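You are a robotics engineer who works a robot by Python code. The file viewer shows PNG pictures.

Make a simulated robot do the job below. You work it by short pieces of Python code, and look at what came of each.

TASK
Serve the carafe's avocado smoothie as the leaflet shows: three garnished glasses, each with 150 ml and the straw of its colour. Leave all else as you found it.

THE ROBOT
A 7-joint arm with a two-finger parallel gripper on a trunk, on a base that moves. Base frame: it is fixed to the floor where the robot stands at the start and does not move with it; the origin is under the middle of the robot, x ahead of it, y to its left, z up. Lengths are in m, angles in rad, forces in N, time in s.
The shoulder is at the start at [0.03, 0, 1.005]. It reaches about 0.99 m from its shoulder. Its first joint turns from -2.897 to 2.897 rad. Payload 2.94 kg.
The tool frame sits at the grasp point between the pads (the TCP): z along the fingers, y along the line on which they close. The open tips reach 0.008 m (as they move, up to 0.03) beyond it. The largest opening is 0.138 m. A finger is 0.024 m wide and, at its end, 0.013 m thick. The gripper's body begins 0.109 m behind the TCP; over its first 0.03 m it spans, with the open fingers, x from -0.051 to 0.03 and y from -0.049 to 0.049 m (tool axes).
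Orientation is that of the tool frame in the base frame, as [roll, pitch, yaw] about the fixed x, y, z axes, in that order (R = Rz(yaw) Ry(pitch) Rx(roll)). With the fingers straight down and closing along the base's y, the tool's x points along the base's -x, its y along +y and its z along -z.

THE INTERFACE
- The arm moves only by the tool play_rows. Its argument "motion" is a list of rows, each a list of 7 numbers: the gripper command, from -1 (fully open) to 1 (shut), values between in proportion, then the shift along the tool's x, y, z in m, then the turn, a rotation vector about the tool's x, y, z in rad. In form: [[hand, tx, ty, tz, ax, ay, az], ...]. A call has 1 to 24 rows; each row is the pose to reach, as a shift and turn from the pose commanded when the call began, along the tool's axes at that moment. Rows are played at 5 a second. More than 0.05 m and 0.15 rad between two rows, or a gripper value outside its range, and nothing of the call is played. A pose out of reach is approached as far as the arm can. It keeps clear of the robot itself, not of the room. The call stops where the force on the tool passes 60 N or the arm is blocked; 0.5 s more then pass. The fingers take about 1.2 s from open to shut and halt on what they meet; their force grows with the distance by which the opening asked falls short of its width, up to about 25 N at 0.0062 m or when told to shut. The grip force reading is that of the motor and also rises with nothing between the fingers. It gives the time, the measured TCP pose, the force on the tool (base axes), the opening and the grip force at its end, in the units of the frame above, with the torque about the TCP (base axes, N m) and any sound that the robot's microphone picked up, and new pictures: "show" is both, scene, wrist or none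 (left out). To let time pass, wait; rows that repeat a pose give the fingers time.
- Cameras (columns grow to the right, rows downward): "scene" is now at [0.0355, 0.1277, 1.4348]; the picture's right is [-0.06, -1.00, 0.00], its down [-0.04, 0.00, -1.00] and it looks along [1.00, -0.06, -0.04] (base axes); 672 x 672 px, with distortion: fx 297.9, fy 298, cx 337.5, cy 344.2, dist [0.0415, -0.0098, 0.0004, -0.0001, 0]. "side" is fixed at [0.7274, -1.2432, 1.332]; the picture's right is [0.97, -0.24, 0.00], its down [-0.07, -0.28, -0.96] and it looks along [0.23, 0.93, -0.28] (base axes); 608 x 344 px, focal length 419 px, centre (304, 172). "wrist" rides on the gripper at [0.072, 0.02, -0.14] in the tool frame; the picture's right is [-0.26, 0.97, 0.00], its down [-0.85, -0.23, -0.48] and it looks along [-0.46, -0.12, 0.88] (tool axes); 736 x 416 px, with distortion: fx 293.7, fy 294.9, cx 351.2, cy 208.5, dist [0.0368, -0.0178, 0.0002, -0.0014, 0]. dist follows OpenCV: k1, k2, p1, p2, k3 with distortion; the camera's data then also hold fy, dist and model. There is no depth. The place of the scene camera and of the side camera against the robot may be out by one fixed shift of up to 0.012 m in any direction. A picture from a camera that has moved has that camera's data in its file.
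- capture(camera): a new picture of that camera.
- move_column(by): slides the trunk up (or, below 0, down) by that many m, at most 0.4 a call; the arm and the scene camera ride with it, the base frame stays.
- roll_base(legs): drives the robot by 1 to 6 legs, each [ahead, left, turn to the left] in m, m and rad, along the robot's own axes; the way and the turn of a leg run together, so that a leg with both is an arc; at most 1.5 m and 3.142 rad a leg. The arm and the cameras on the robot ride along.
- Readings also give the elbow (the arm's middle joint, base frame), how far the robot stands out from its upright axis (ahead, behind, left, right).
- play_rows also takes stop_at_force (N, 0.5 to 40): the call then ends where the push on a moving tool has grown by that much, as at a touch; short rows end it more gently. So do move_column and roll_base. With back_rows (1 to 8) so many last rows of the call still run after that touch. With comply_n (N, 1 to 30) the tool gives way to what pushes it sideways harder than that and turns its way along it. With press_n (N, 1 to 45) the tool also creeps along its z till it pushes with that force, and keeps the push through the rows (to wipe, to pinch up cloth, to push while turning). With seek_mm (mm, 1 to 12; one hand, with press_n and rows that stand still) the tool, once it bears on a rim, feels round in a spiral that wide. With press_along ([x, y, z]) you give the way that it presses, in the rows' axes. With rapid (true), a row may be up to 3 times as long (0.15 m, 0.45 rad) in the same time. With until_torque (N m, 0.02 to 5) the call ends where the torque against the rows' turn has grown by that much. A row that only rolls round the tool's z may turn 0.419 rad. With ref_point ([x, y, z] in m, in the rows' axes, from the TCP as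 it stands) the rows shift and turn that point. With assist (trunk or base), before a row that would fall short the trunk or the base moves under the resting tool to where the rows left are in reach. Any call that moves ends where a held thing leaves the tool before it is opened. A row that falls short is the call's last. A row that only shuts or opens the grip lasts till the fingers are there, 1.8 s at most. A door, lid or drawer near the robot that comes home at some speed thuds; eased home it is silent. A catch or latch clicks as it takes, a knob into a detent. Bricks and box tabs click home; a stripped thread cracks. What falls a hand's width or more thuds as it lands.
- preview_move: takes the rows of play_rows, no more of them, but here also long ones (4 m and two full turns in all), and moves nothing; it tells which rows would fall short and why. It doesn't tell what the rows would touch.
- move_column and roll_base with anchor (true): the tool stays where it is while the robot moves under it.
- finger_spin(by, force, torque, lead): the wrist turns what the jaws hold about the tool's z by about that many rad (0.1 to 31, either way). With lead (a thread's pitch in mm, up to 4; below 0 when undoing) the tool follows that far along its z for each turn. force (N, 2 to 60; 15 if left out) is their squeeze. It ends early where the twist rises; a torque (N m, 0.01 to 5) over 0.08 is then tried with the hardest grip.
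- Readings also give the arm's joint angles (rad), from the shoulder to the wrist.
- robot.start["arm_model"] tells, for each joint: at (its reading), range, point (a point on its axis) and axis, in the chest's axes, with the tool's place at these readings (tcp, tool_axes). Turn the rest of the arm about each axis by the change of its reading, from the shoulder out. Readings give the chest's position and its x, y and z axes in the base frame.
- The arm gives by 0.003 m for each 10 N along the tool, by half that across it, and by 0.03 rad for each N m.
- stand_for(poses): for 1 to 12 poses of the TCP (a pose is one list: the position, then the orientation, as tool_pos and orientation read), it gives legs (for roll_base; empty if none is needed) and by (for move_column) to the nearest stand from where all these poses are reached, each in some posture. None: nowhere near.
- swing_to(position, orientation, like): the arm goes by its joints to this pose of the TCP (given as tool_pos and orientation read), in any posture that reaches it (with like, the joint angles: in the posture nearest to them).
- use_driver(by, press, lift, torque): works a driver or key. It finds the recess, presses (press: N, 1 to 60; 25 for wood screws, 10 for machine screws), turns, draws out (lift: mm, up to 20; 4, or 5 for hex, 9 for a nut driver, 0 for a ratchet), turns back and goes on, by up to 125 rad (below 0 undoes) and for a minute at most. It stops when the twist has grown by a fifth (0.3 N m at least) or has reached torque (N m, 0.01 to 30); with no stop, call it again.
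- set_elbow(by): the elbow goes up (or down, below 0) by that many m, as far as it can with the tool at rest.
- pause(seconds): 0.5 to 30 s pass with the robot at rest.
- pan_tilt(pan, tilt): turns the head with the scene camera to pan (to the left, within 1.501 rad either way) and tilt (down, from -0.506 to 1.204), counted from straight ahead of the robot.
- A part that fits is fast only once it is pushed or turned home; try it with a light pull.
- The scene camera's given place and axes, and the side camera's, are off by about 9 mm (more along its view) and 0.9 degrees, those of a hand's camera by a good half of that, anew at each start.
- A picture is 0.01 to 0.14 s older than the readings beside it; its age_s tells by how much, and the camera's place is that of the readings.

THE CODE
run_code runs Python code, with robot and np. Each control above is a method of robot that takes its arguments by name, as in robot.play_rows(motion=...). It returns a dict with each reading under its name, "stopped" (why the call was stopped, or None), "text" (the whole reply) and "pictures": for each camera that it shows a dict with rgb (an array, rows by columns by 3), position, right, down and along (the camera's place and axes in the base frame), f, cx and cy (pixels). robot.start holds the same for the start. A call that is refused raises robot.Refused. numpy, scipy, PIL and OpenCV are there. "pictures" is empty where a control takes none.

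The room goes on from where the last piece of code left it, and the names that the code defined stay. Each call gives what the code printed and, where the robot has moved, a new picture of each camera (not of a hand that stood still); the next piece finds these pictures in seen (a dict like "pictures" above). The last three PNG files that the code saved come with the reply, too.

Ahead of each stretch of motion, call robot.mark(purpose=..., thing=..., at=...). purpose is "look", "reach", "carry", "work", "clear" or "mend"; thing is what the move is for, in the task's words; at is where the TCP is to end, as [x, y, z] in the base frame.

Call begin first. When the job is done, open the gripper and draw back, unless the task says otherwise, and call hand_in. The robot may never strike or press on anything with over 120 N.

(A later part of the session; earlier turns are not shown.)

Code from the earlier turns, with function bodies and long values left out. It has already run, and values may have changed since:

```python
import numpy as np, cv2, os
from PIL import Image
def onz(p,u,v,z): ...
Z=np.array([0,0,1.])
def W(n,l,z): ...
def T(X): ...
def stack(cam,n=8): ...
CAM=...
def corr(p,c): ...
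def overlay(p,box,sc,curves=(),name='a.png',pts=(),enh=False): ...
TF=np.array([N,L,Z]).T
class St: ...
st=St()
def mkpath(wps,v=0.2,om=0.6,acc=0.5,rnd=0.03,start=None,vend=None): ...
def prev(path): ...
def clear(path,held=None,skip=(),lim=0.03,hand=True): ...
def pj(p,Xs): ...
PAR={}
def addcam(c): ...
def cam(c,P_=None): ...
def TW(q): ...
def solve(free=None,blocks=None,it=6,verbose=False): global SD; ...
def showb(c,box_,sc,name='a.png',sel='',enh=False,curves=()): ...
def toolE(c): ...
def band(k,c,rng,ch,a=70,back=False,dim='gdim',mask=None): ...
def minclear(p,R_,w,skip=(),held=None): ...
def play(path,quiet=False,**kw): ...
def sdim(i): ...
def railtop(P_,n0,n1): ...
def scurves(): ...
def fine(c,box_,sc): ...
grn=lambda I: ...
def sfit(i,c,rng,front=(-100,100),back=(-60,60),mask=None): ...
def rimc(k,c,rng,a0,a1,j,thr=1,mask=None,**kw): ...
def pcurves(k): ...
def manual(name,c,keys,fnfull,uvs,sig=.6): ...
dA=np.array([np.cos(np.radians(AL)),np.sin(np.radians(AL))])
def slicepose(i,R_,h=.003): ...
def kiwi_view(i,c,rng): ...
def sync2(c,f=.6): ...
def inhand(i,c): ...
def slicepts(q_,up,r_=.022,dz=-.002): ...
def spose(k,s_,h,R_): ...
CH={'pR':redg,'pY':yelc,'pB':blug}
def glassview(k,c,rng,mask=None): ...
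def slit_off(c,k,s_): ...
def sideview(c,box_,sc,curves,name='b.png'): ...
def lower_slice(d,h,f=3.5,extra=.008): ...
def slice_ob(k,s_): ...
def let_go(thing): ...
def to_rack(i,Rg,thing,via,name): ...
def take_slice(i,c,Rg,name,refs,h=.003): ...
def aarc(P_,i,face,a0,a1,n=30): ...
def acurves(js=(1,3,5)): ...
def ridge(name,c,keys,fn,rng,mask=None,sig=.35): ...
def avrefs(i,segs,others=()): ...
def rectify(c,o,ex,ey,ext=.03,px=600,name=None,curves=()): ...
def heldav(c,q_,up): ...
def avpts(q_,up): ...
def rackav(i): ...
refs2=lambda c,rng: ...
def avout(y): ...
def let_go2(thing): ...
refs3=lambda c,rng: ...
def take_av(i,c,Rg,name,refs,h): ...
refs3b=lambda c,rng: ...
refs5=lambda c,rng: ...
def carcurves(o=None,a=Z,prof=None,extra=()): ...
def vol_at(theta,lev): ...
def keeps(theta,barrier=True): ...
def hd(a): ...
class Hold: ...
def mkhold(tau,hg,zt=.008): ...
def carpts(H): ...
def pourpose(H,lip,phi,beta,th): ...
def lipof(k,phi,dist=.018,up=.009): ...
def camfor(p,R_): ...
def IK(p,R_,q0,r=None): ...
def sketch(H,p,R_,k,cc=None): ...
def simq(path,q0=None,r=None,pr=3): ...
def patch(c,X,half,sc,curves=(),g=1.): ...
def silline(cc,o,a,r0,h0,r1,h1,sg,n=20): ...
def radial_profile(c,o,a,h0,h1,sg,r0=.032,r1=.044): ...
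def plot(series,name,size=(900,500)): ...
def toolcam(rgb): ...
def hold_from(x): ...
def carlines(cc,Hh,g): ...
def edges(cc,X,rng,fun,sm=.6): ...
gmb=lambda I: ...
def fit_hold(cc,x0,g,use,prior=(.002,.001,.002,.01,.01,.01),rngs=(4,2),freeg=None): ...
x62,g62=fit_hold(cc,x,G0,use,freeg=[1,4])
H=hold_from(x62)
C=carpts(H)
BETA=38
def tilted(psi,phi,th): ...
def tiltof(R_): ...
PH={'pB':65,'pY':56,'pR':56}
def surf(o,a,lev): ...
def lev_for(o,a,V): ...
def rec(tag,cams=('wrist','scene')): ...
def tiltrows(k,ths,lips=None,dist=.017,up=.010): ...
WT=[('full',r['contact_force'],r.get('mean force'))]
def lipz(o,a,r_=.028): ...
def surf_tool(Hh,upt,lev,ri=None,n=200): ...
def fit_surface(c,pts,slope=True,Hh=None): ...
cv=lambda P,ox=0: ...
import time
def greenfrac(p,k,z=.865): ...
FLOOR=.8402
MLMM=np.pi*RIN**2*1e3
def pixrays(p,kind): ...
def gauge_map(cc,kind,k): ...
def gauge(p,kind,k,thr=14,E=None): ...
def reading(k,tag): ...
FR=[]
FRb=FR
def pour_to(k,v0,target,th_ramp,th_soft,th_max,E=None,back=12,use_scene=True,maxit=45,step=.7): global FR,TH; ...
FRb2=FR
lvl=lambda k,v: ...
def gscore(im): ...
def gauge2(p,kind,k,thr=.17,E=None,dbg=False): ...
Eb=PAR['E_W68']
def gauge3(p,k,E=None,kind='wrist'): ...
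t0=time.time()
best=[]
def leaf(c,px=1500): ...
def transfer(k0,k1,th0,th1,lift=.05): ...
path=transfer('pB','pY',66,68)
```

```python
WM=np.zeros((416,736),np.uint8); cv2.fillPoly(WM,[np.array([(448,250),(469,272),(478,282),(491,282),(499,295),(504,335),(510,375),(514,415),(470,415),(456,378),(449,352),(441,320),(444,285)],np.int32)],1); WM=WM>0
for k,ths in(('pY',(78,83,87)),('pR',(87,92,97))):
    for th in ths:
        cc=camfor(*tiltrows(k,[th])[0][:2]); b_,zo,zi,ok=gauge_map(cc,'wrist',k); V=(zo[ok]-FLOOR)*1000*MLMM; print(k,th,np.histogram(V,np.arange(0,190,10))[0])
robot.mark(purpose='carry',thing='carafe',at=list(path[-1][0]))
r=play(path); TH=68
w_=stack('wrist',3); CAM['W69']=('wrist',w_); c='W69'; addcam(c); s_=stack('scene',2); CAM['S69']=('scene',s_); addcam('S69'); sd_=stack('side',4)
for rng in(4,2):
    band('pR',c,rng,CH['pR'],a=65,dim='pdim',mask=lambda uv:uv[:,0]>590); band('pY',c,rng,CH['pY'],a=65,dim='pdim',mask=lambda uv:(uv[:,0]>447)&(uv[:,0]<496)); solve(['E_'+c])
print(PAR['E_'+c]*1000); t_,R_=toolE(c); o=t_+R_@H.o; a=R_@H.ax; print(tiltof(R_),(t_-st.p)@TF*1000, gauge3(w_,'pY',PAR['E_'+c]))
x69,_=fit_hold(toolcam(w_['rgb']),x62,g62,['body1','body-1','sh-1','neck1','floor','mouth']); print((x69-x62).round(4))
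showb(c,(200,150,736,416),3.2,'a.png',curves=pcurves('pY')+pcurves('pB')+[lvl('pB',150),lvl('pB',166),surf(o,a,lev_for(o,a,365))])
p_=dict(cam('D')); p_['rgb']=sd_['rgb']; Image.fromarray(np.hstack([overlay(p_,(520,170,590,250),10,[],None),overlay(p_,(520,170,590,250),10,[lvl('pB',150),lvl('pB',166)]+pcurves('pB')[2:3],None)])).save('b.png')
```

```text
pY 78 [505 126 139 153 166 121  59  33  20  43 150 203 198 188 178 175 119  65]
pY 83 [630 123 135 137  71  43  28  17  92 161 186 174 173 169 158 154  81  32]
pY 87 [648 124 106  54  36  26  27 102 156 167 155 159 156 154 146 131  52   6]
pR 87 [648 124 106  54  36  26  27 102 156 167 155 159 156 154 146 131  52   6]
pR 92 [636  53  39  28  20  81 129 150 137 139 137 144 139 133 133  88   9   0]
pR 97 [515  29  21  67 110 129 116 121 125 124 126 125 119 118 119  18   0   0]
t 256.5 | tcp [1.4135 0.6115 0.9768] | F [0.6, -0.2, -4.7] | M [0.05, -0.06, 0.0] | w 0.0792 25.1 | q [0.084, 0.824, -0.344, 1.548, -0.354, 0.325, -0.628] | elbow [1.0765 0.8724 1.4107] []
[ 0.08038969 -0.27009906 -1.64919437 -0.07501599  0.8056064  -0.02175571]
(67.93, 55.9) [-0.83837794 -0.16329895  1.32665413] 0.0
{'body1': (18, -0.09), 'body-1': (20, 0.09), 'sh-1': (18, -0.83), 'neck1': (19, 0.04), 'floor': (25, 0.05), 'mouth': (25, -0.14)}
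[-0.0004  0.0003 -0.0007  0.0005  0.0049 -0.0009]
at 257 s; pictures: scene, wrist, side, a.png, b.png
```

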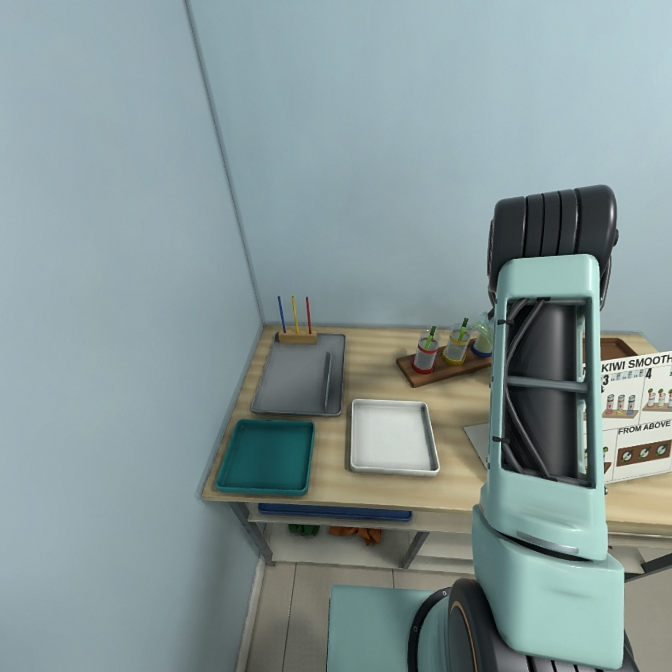

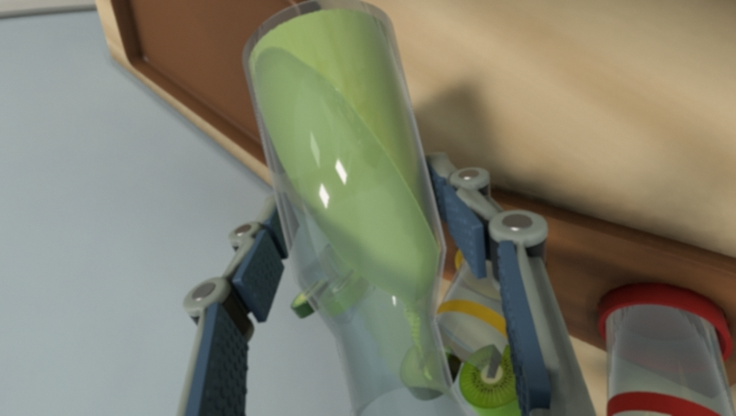

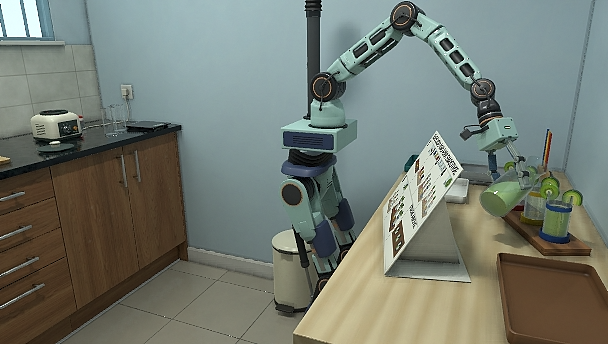

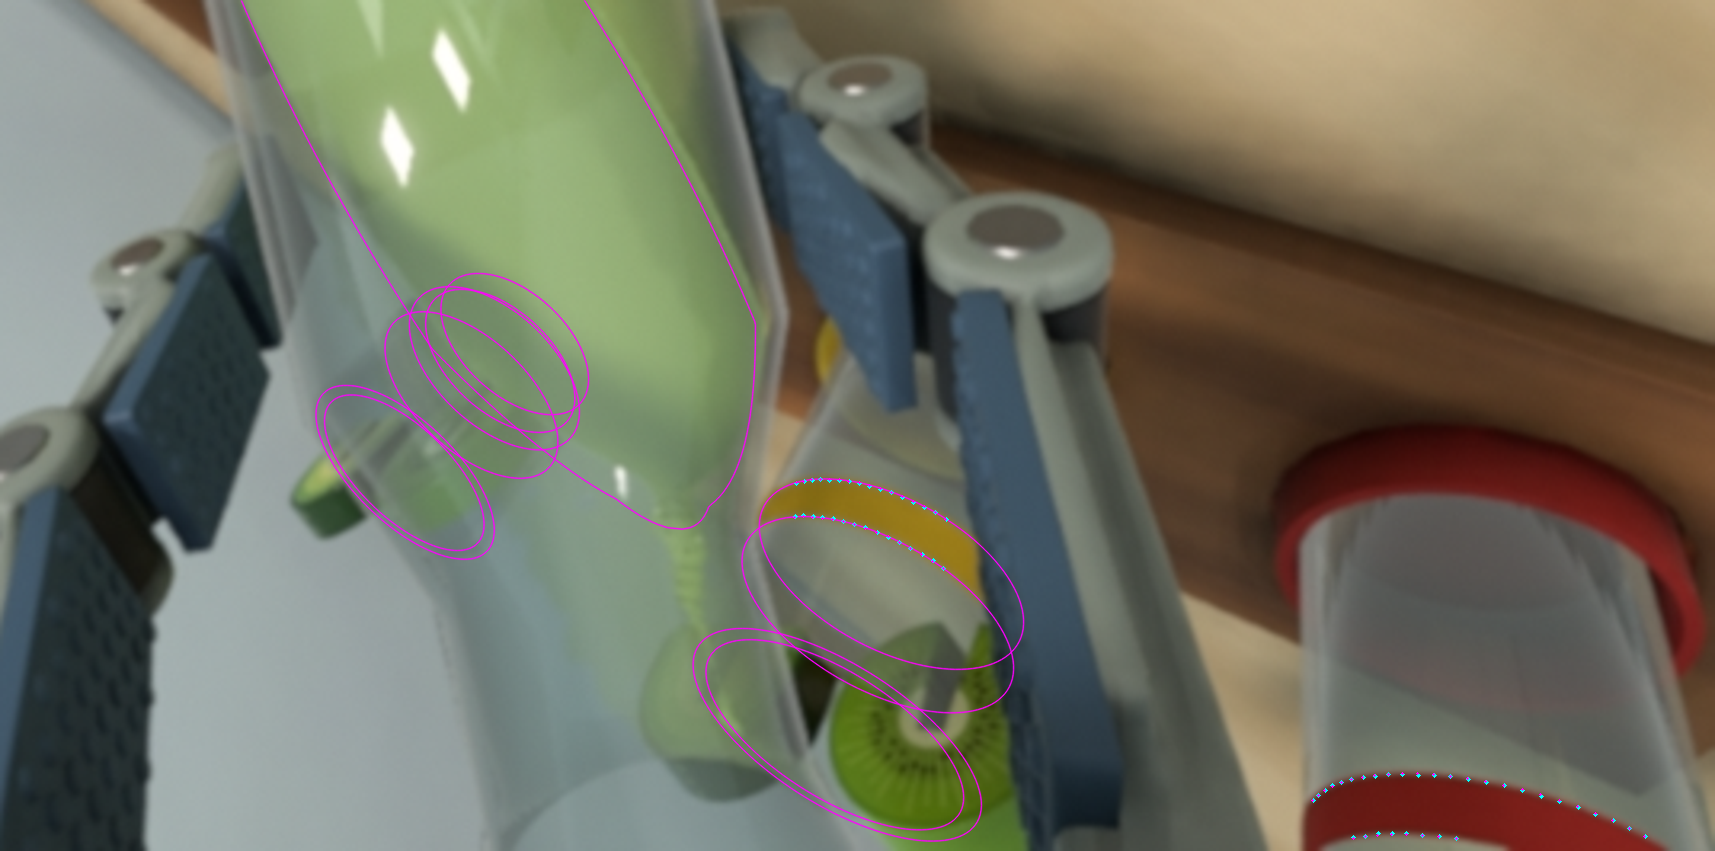

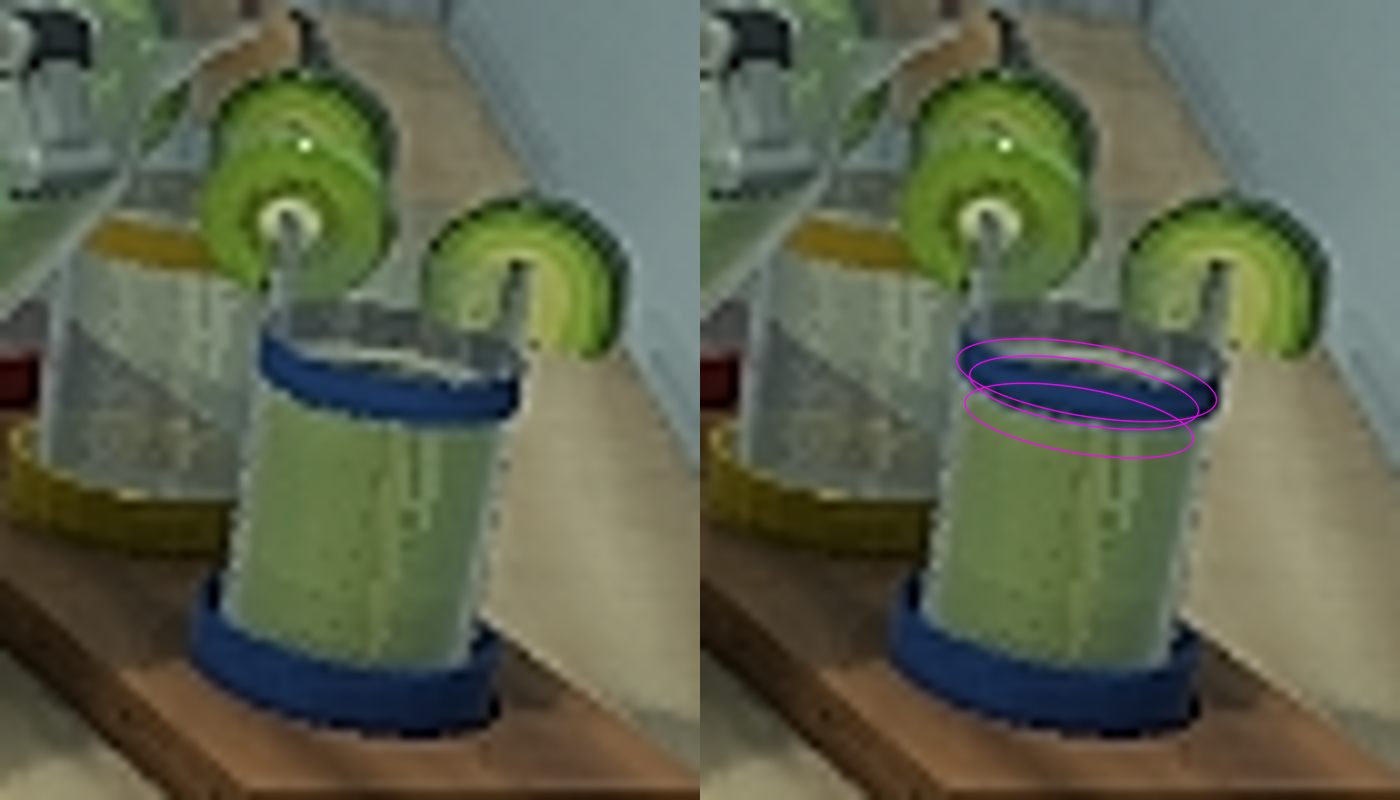

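```python
def pour2(k,target,ramp,th_max,E,back=12,step=.6,maxit=70):
    global TH,FR
    FR=[]; log=[]; r=play(ramp,quiet=True); TH=tiltof(st.R)[0]; clk=r['clock']; bad=0; vmax=0; why='maxit'; tstep=clk
    for it in range(maxit):
        d=rec(k,('wrist',)); clk+=.1; v=gauge3(d['wrist'],k,E); d['v']=v; d['TH']=TH; log.append((clk,TH,v))
        A=np.array(log); vs=float(np.median(A[-3:,2])) if clk-tstep>.25 else v; vmax=max(vmax,vs)
        m=A[:,0]>clk-1.6; rate=max(np.polyfit(A[m,0],A[m,2],1)[0],0) if m.sum()>=3 and np.ptp(A[m,0])>.5 else None
        print('%.1f th%.1f v%.0f r%s|'%(clk,TH,v,'-' if rate is None else round(rate)),end=' ')
        bad=bad+1 if v<vmax-25 else 0
        if bad>=2 and vmax>95: why='gauge lost'; break
        if vs+min(rate or 10,20)*.3>=target and v>target-12: why='target'; break
        rem=target-vs
        if clk-tstep>.25 and TH<th_max and (rem>45 or (rem>22 and (rate or 0)<11) or (rate is not None and rate<3.5 and clk-tstep>.9)):
            TH+=step; r=play(tiltrows(k,[TH]),quiet=True); clk=tstep=r['clock']
    r=play(tiltrows(k,[TH-back*.4,TH-back*.8,TH-back])); TH-=back; print(why); return log
def strip(ids=None):
    ids=ids or np.linspace(0,len(FR)-1,6).round().astype(int); Image.fromarray(np.hstack([overlay(FR[i]['wrist'],(410,246,560,416),2.1,[],None) for i in ids])).save('a.png')
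ths=[69,70.7,72.4,74,75.3,76.3,77,77.5]+list(np.arange(77.85,81.6,.3)); l1=lipof('pY',PH['pY'],.017,.010)
ramp=tiltrows('pY',ths,[l1+Z*.008*max(0,1-(i+1)/4) for i in range(len(ths))]); print(len(ramp),ths[-1])
robot.mark(purpose='work',thing='avocado smoothie into the yellow glass',at=list(tiltrows('pY',[85])[0][0]))
logY=pour2('pY',147,ramp,88.5,PAR['E_W69']*.7); strip()
```

```text
21 81.44999999999996
261.6 th81.5 v43 r-| 261.7 th81.5 v44 r-| 261.8 th81.5 v47 r-| 262.7 th82.0 v57 r13| 262.8 th82.0 v60 r14| 262.9 th82.0 v65 r15| 263.7 th82.6 v0 r0| 263.8 th82.6 v0 r0| 263.9 th82.6 v0 r0| 264.7 th83.2 v89 r96| 264.8 th83.2 v91 r93| 264.9 th83.2 v172 r120| 265.8 th83.8 v108 r2| 265.9 th83.8 v109 r0| 266.0 th83.8 v113 r0| 266.9 th84.4 v125 r15| 267.0 th84.4 v126 r15| 267.1 th84.4 v129 r16| 267.2 th84.4 v129 r15| 267.3 th84.4 v130 r15| 267.4 th84.4 v131 r14| 267.5 th84.4 v132 r13| 267.6 th84.4 v132 r10| 267.7 th84.4 v134 r10| 267.8 th84.4 v134 r10| 267.9 th84.4 v134 r9| 268.0 th84.4 v137 r9| 268.1 th84.4 v136 r9| 268.2 th84.4 v137 r9| 268.3 th84.4 v138 r9| 268.4 th84.4 v138 r9| 268.5 th84.4 v141 r8| 268.6 th84.4 v140 r8| 268.7 th84.4 v140 r8| 268.8 th84.4 v141 r8| 268.9 th84.4 v142 r7| 269.0 th84.4 v143 r7| 269.1 th84.4 v143 r7| 269.2 th84.4 v144 r7| 269.3 th84.4 v144 r7| 269.4 th84.4 v145 r7| 269.5 th84.4 v146 r6| 269.6 th84.4 v146 r6| t 270.9 | tcp [1.4133 0.6117 0.9774] | F [0.7, 0.9, -3.5] | M [0.04, -0.06, -0.02] | w 0.0792 24.2 | q [0.019, 0.857, -0.405, 1.522, -0.389, 0.372, -0.595] | elbow [1.0845 0.8907 1.4041] []
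target
at 271 s; pictures: scene, wrist, side, a.png
```

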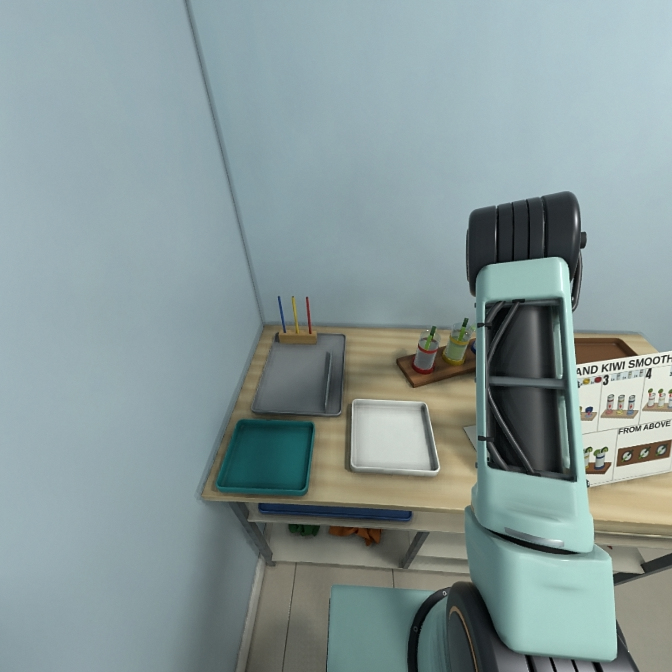

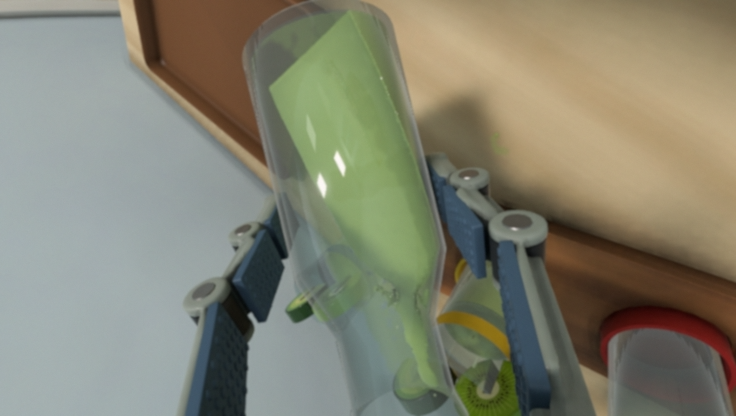

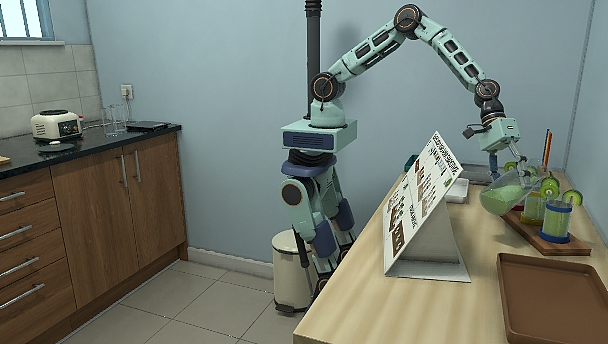

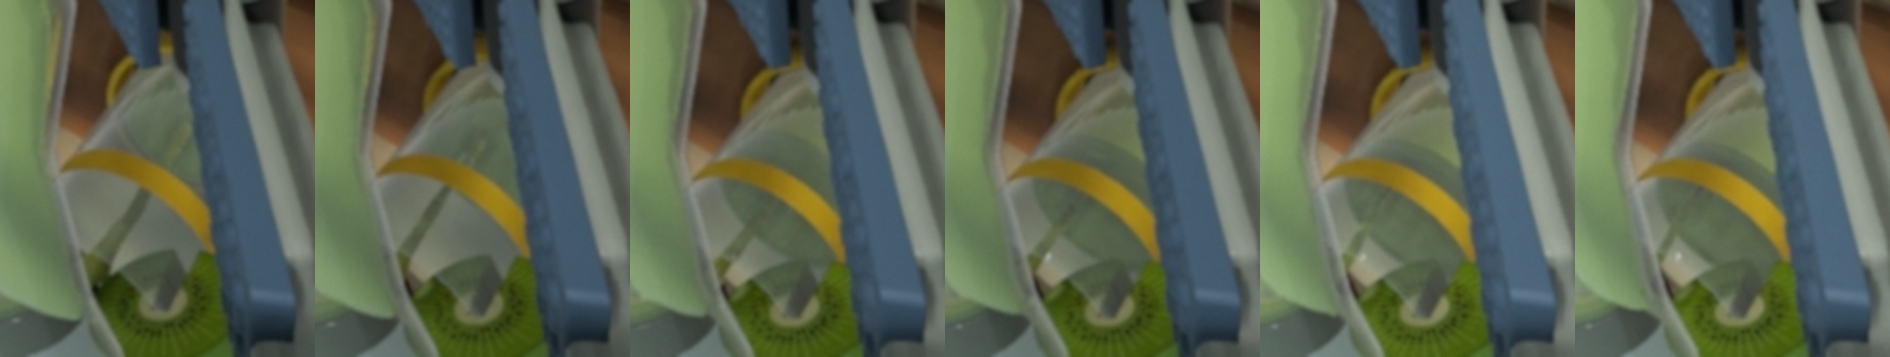

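```python
FRy=FR
r=robot.pause(seconds=3); WT.append(('y',r['contact_force'],r.get('mean force'))); print([w[2] for w in WT])
w_=stack('wrist',3); CAM['W70']=('wrist',w_); c='W70'; addcam(c); s_=stack('scene',2); CAM['S70']=('scene',s_); addcam('S70')
for rng in(4,2):
    band('pR',c,rng,CH['pR'],a=65,dim='pdim',mask=lambda uv:uv[:,0]>600); band('pY',c,rng,CH['pY'],a=65,dim='pdim',mask=lambda uv:(uv[:,0]>447)&(uv[:,0]<496)); solve(['E_'+c])
print(PAR['E_'+c]*1000); t_,R_=toolE(c); o=t_+R_@H.o; a=R_@H.ax; print(tiltof(R_), gauge3(w_,'pY',PAR['E_'+c]))
A=overlay(cam(c),(420,270,530,380),8,[],None,enh=True); B=showb(c,(420,270,530,380),8,None,curves=[lvl('pY',140),lvl('pY',160)],enh=True); Image.fromarray(np.hstack([A,B])).save('a.png')
A=overlay(cam(c),(230,0,560,416),2.4,[surf(o,a,lev_for(o,a,215))],None,enh=True); B=overlay(cam(c),(230,0,560,416),2.4,[],None,enh=True); Image.fromarray(np.hstack([B,A])).save('b.png')
A=overlay(cam('S70'),(438,322,480,369),18,[lvl('pY',150)],None,enh=True); B=overlay(cam('S70'),(438,322,480,369),18,[],None,enh=True); Image.fromarray(np.hstack([B,A])).save('c.png')
```

```text
[[-0.08, 0.03, -6.79], [0.06, -0.15, -6.8], [-0.26, 0.1, -6.03], [-0.03, -0.05, -5.14], [0.01, 0.06, -3.76]]
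[ 0.00954286  0.99809067 -0.25135914 -0.85643772  0.01504336  0.27035027]
(72.47, 56.1) 138.8
at 276 s; pictures: scene, wrist, side, a.png, b.png, c.png
```

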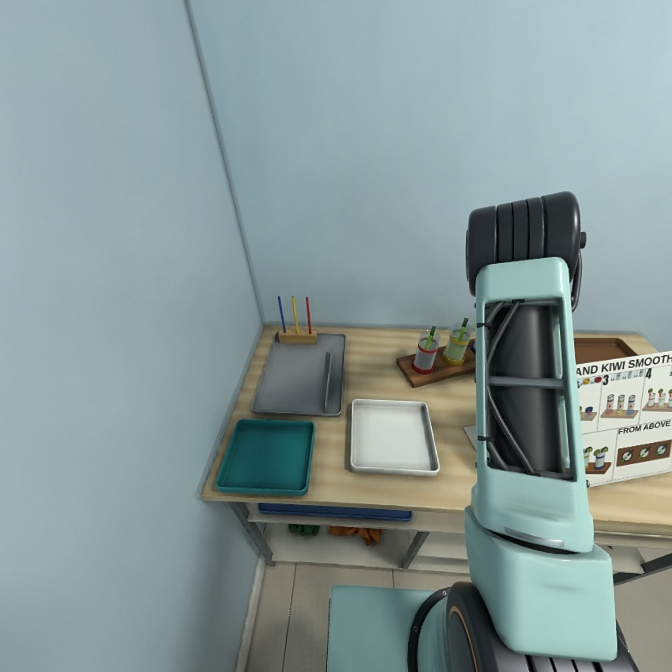

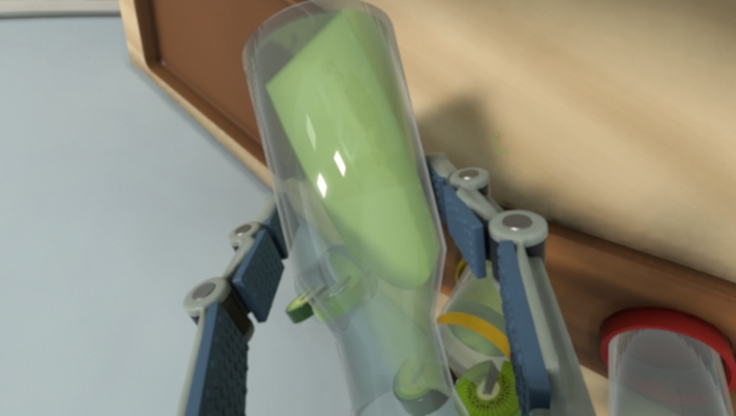

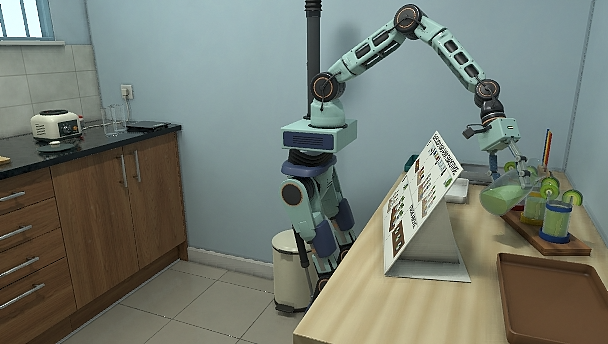

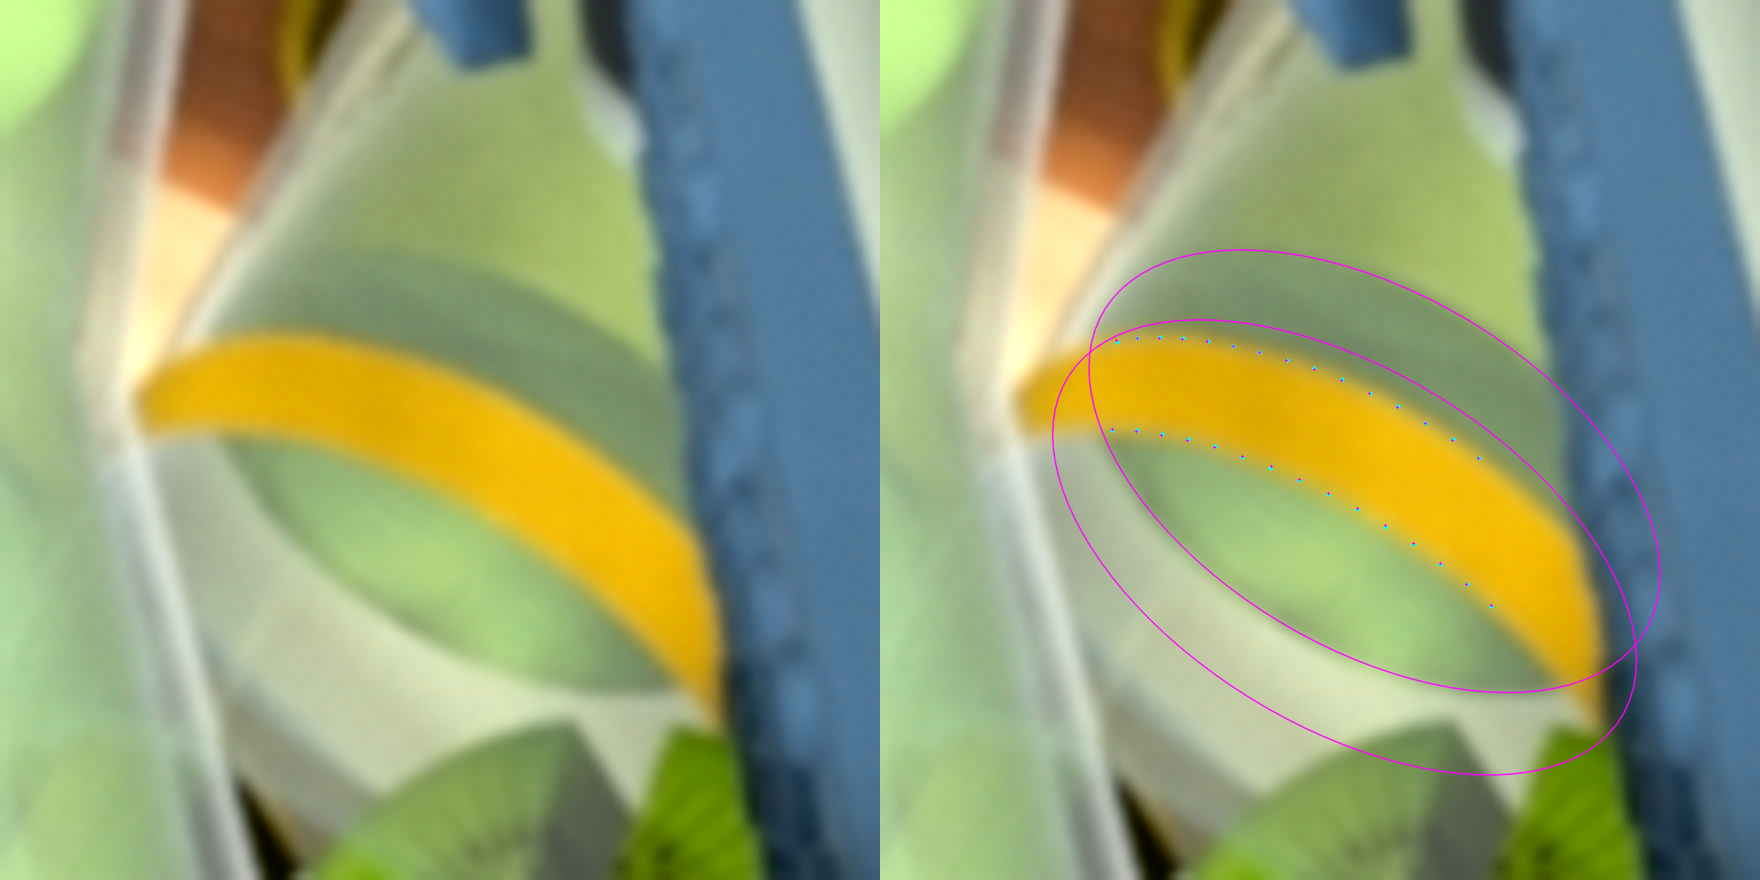

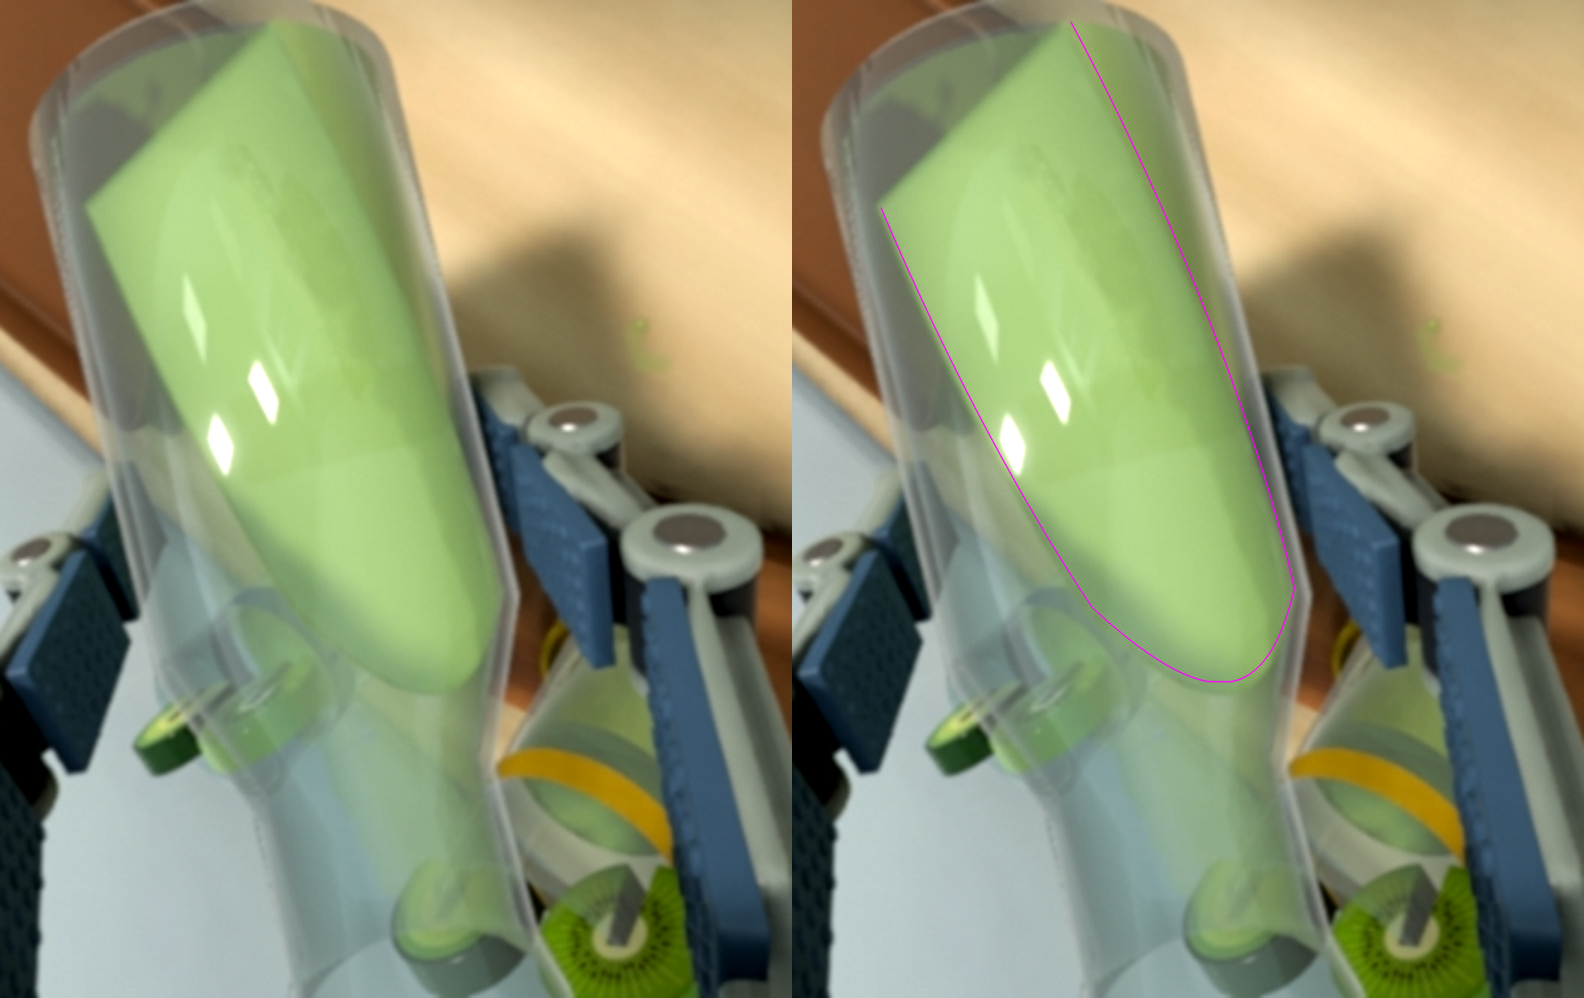

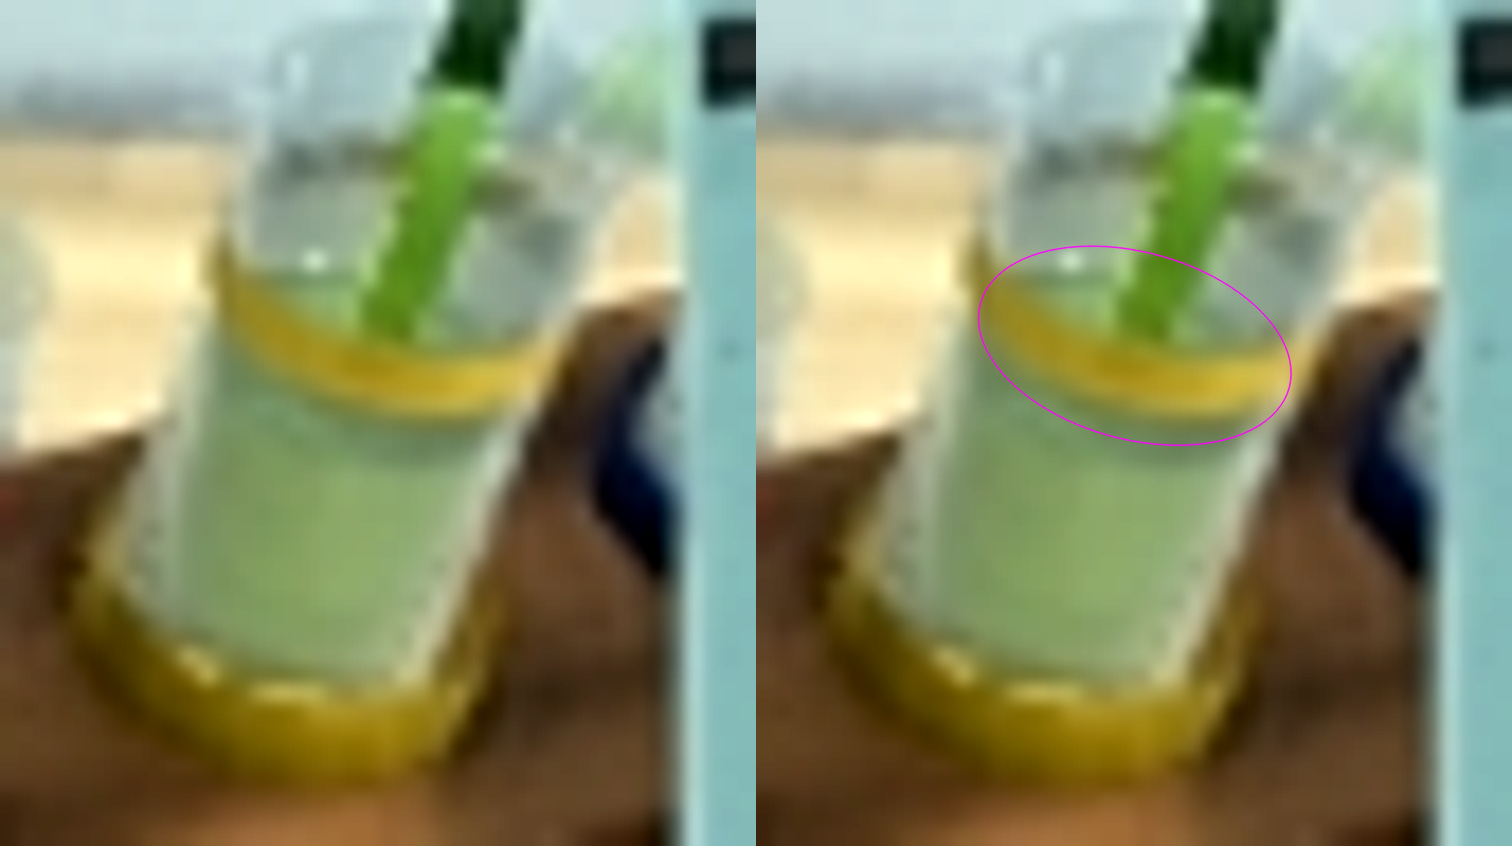

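```python
def bandE(p,k,name):
    CAM[name]=('wrist',p); addcam(name)
    for rng in(3,1.5): band(k,name,rng,CH[k],a=65,dim='pdim',mask=lambda uv:(uv[:,0]>452)&(uv[:,0]<496)); solve(['E_'+name])
    return PAR['E_'+name]
Ey=bandE(FRy[-1]['wrist'],'pY','Wy'); print(Ey*1000,[gauge3(d['wrist'],'pY',Ey) for d in FRy[-8:]])
A=overlay(cam('Wy'),(420,280,530,390),8,[],None,enh=True); B=showb('Wy',(420,280,530,390),8,None,curves=[lvl('pY',140),lvl('pY',150)],enh=True); Image.fromarray(np.hstack([A,B])).save('a.png')
Image.fromarray(np.hstack([overlay(FRy[i]['wrist'],(420,100,560,200),3,[],None,enh=True) for i in(0,5,12,-1)])).save('b.png')
print(T(onz(cam('W70'),497,140,.821)), T(toolE('W70')[0]))
```

```text
[ 0.67794884 -0.36393645 -0.07622476  0.16262674  0.3613136  -0.35868674] [139.7, 140.4, 140.1, 143.0, 141.4, 143.2, 144.5, 144.3]
[1.4023 0.638  0.821 ] [1.4137 0.6103 0.9767]
at 276 s; pictures: a.png, b.png
```

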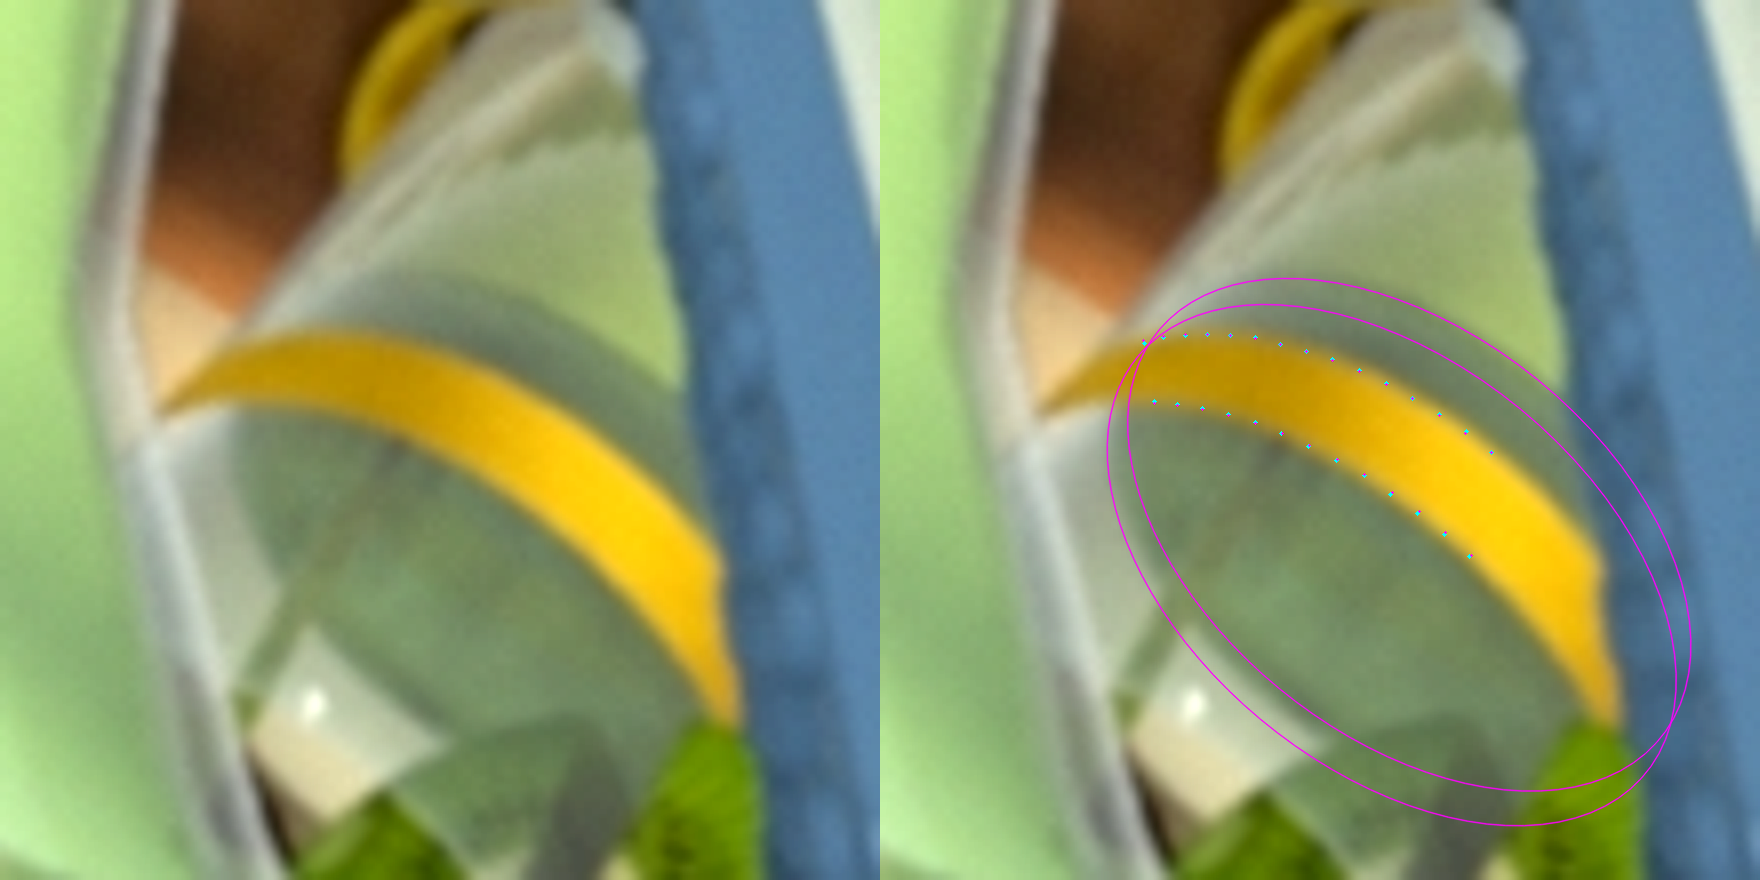

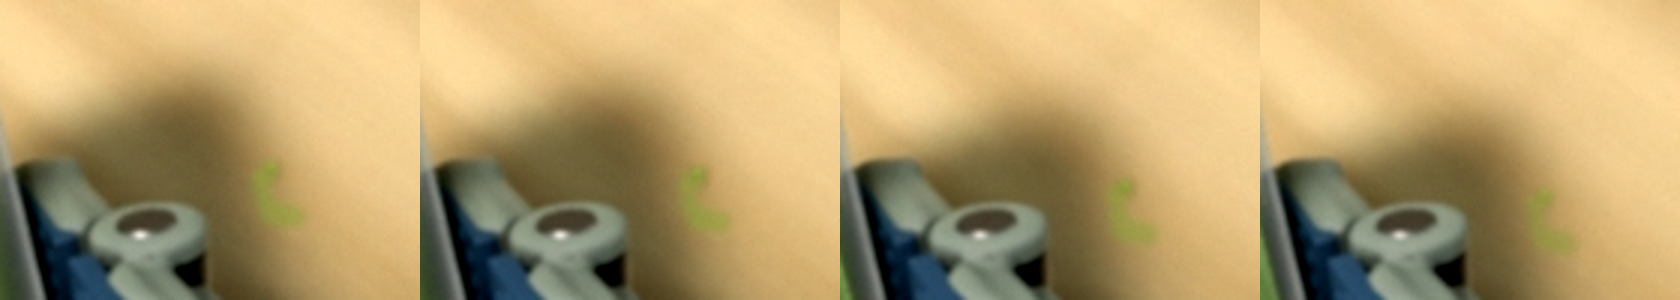

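```python
ths=[73.6,75.5,77.5,79.3,80.8,82,82.9,83.6,84.1,84.4,84.6]
logY2=pour2('pY',153,tiltrows('pY',ths),87,Ey,back=10,step=.5); strip()
```

```text
278.6 th84.6 v140 r-| 278.7 th84.6 v140 r-| 278.8 th84.6 v140 r-| 278.9 th84.6 v140 r-| 279.0 th84.6 v140 r-| 279.1 th84.6 v140 r1| 279.2 th84.6 v140 r0| 279.3 th84.6 v140 r0| 279.4 th84.6 v140 r0| 280.1 th85.1 v140 r0| 280.2 th85.1 v140 r0| 280.3 th85.1 v140 r0| 280.4 th85.1 v140 r0| 280.5 th85.1 v140 r0| 280.6 th85.1 v140 r0| 280.7 th85.1 v140 r0| 280.8 th85.1 v140 r0| 280.9 th85.1 v140 r0| 280.6 th85.6 v140 r0| 280.7 th85.6 v140 r0| 280.8 th85.6 v140 r0| 280.9 th85.6 v140 r0| 281.0 th85.6 v140 r0| 281.1 th85.6 v139 r0| 281.2 th85.6 v139 r0| 281.3 th85.6 v140 r0| 281.4 th85.6 v140 r0| 281.2 th86.1 v142 r0| 281.3 th86.1 v142 r0| 281.4 th86.1 v142 r1| 281.5 th86.1 v142 r1| 281.6 th86.1 v142 r1| 281.7 th86.1 v142 r1| 281.8 th86.1 v142 r2| 281.9 th86.1 v142 r2| 282.0 th86.1 v142 r2| 281.8 th86.6 v139 r1| 281.9 th86.6 v141 r1| 282.0 th86.6 v140 r1| 282.1 th86.6 v140 r1| 282.2 th86.6 v140 r1| 282.3 th86.6 v140 r1| 282.4 th86.6 v140 r0| 282.5 th86.6 v140 r0| 282.6 th86.6 v141 r0| 282.4 th87.1 v135 r0| 282.5 th87.1 v135 r0| 282.6 th87.1 v135 r0| 282.7 th87.1 v134 r0| 282.8 th87.1 v135 r0| 282.9 th87.1 v135 r0| 283.0 th87.1 v135 r0| 283.1 th87.1 v135 r0| 283.2 th87.1 v135 r0| 283.3 th87.1 v135 r0| 283.4 th87.1 v135 r0| 283.5 th87.1 v135 r0| 283.6 th87.1 v135 r0| 283.7 th87.1 v134 r0| 283.8 th87.1 v135 r0| 283.9 th87.1 v135 r0| 284.0 th87.1 v134 r0| 284.1 th87.1 v134 r0| 284.2 th87.1 v135 r0| 284.3 th87.1 v135 r0| 284.4 th87.1 v135 r0| 284.5 th87.1 v135 r0| 284.6 th87.1 v135 r0| 284.7 th87.1 v135 r0| 284.8 th87.1 v135 r0| t 283.3 | tcp [1.4149 0.6129 0.9874] | F [0.5, 0.0, -4.6] | M [-0.01, -0.06, -0.02] | w 0.0792 24.3 | q [-0.051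, 0.874, -0.468, 1.501, -0.426, 0.428, -0.562] | elbow [1.0895 0.9079 1.4006] []
maxit
at 283 s; pictures: scene, wrist, side, a.png
```

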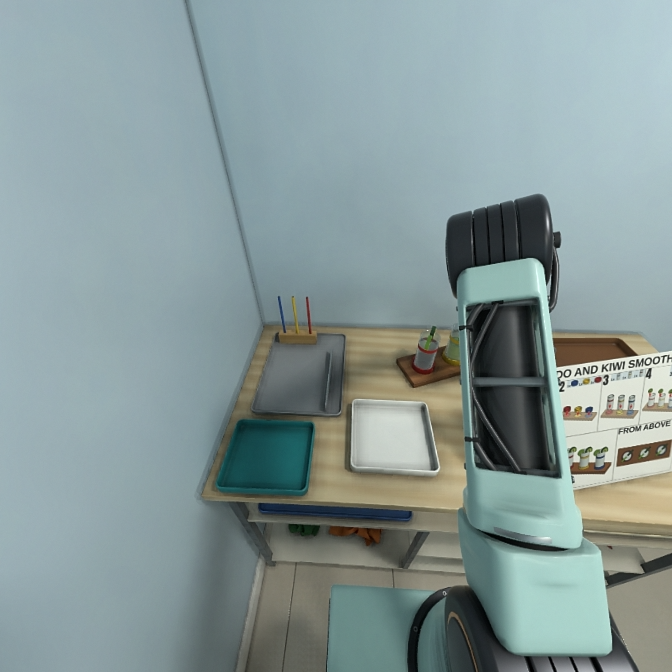

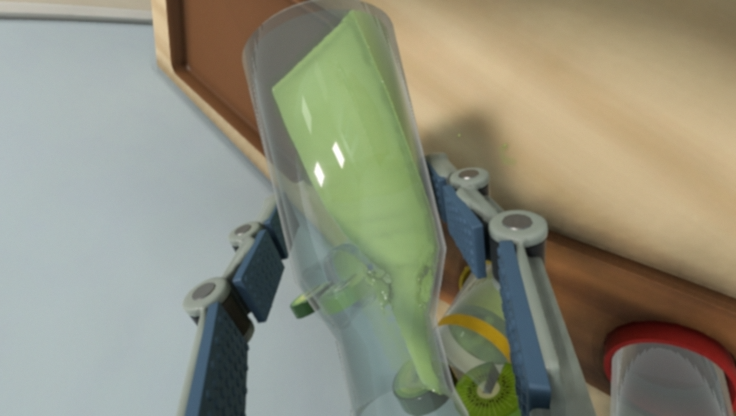

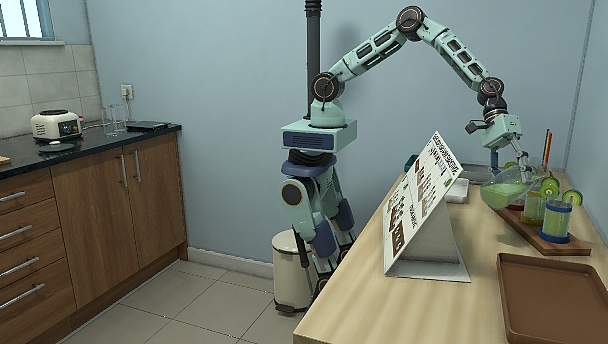

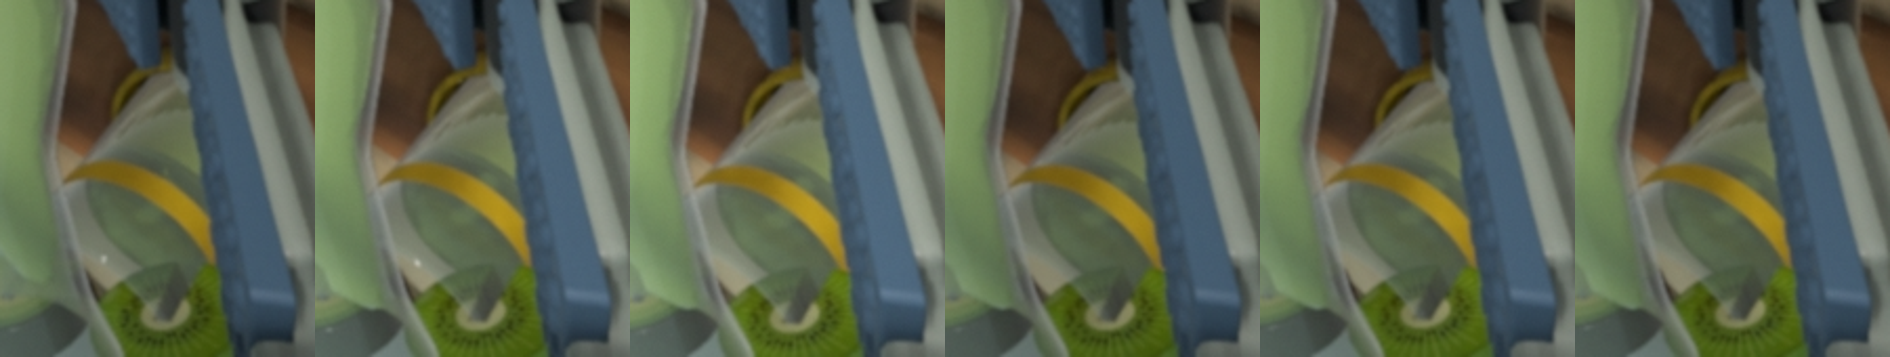

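```python
r=robot.pause(seconds=2); WT.append(('y2',r['contact_force'],r.get('mean force'))); print([w[2] for w in WT])
w_=stack('wrist',2); E_=bandE(w_,'pY','W71'); c='W71'; t_,R_=toolE(c); o=t_+R_@H.o; a=R_@H.ax; print(tiltof(R_),gauge3(w_,'pY',E_),TH)
A=overlay(cam(c),(420,270,530,380),8,[],None,enh=True); B=showb(c,(420,270,530,380),8,None,curves=[lvl('pY',140),lvl('pY',150)],enh=True); Image.fromarray(np.hstack([A,B])).save('a.png')
Image.fromarray(np.hstack([overlay(FR[i]['wrist'],(250,0,480,416),1.6,[],None) for i in(0,10,20,40,-1)])).save('b.png')
```

```text
[[-0.08, 0.03, -6.79], [0.06, -0.15, -6.8], [-0.26, 0.1, -6.03], [-0.03, -0.05, -5.14], [0.01, 0.06, -3.76], [0.14, 0.2, -3.53]]
(77.03, 56.2) 139.7 77.1
at 289 s; pictures: scene, wrist, side, a.png, b.png
```

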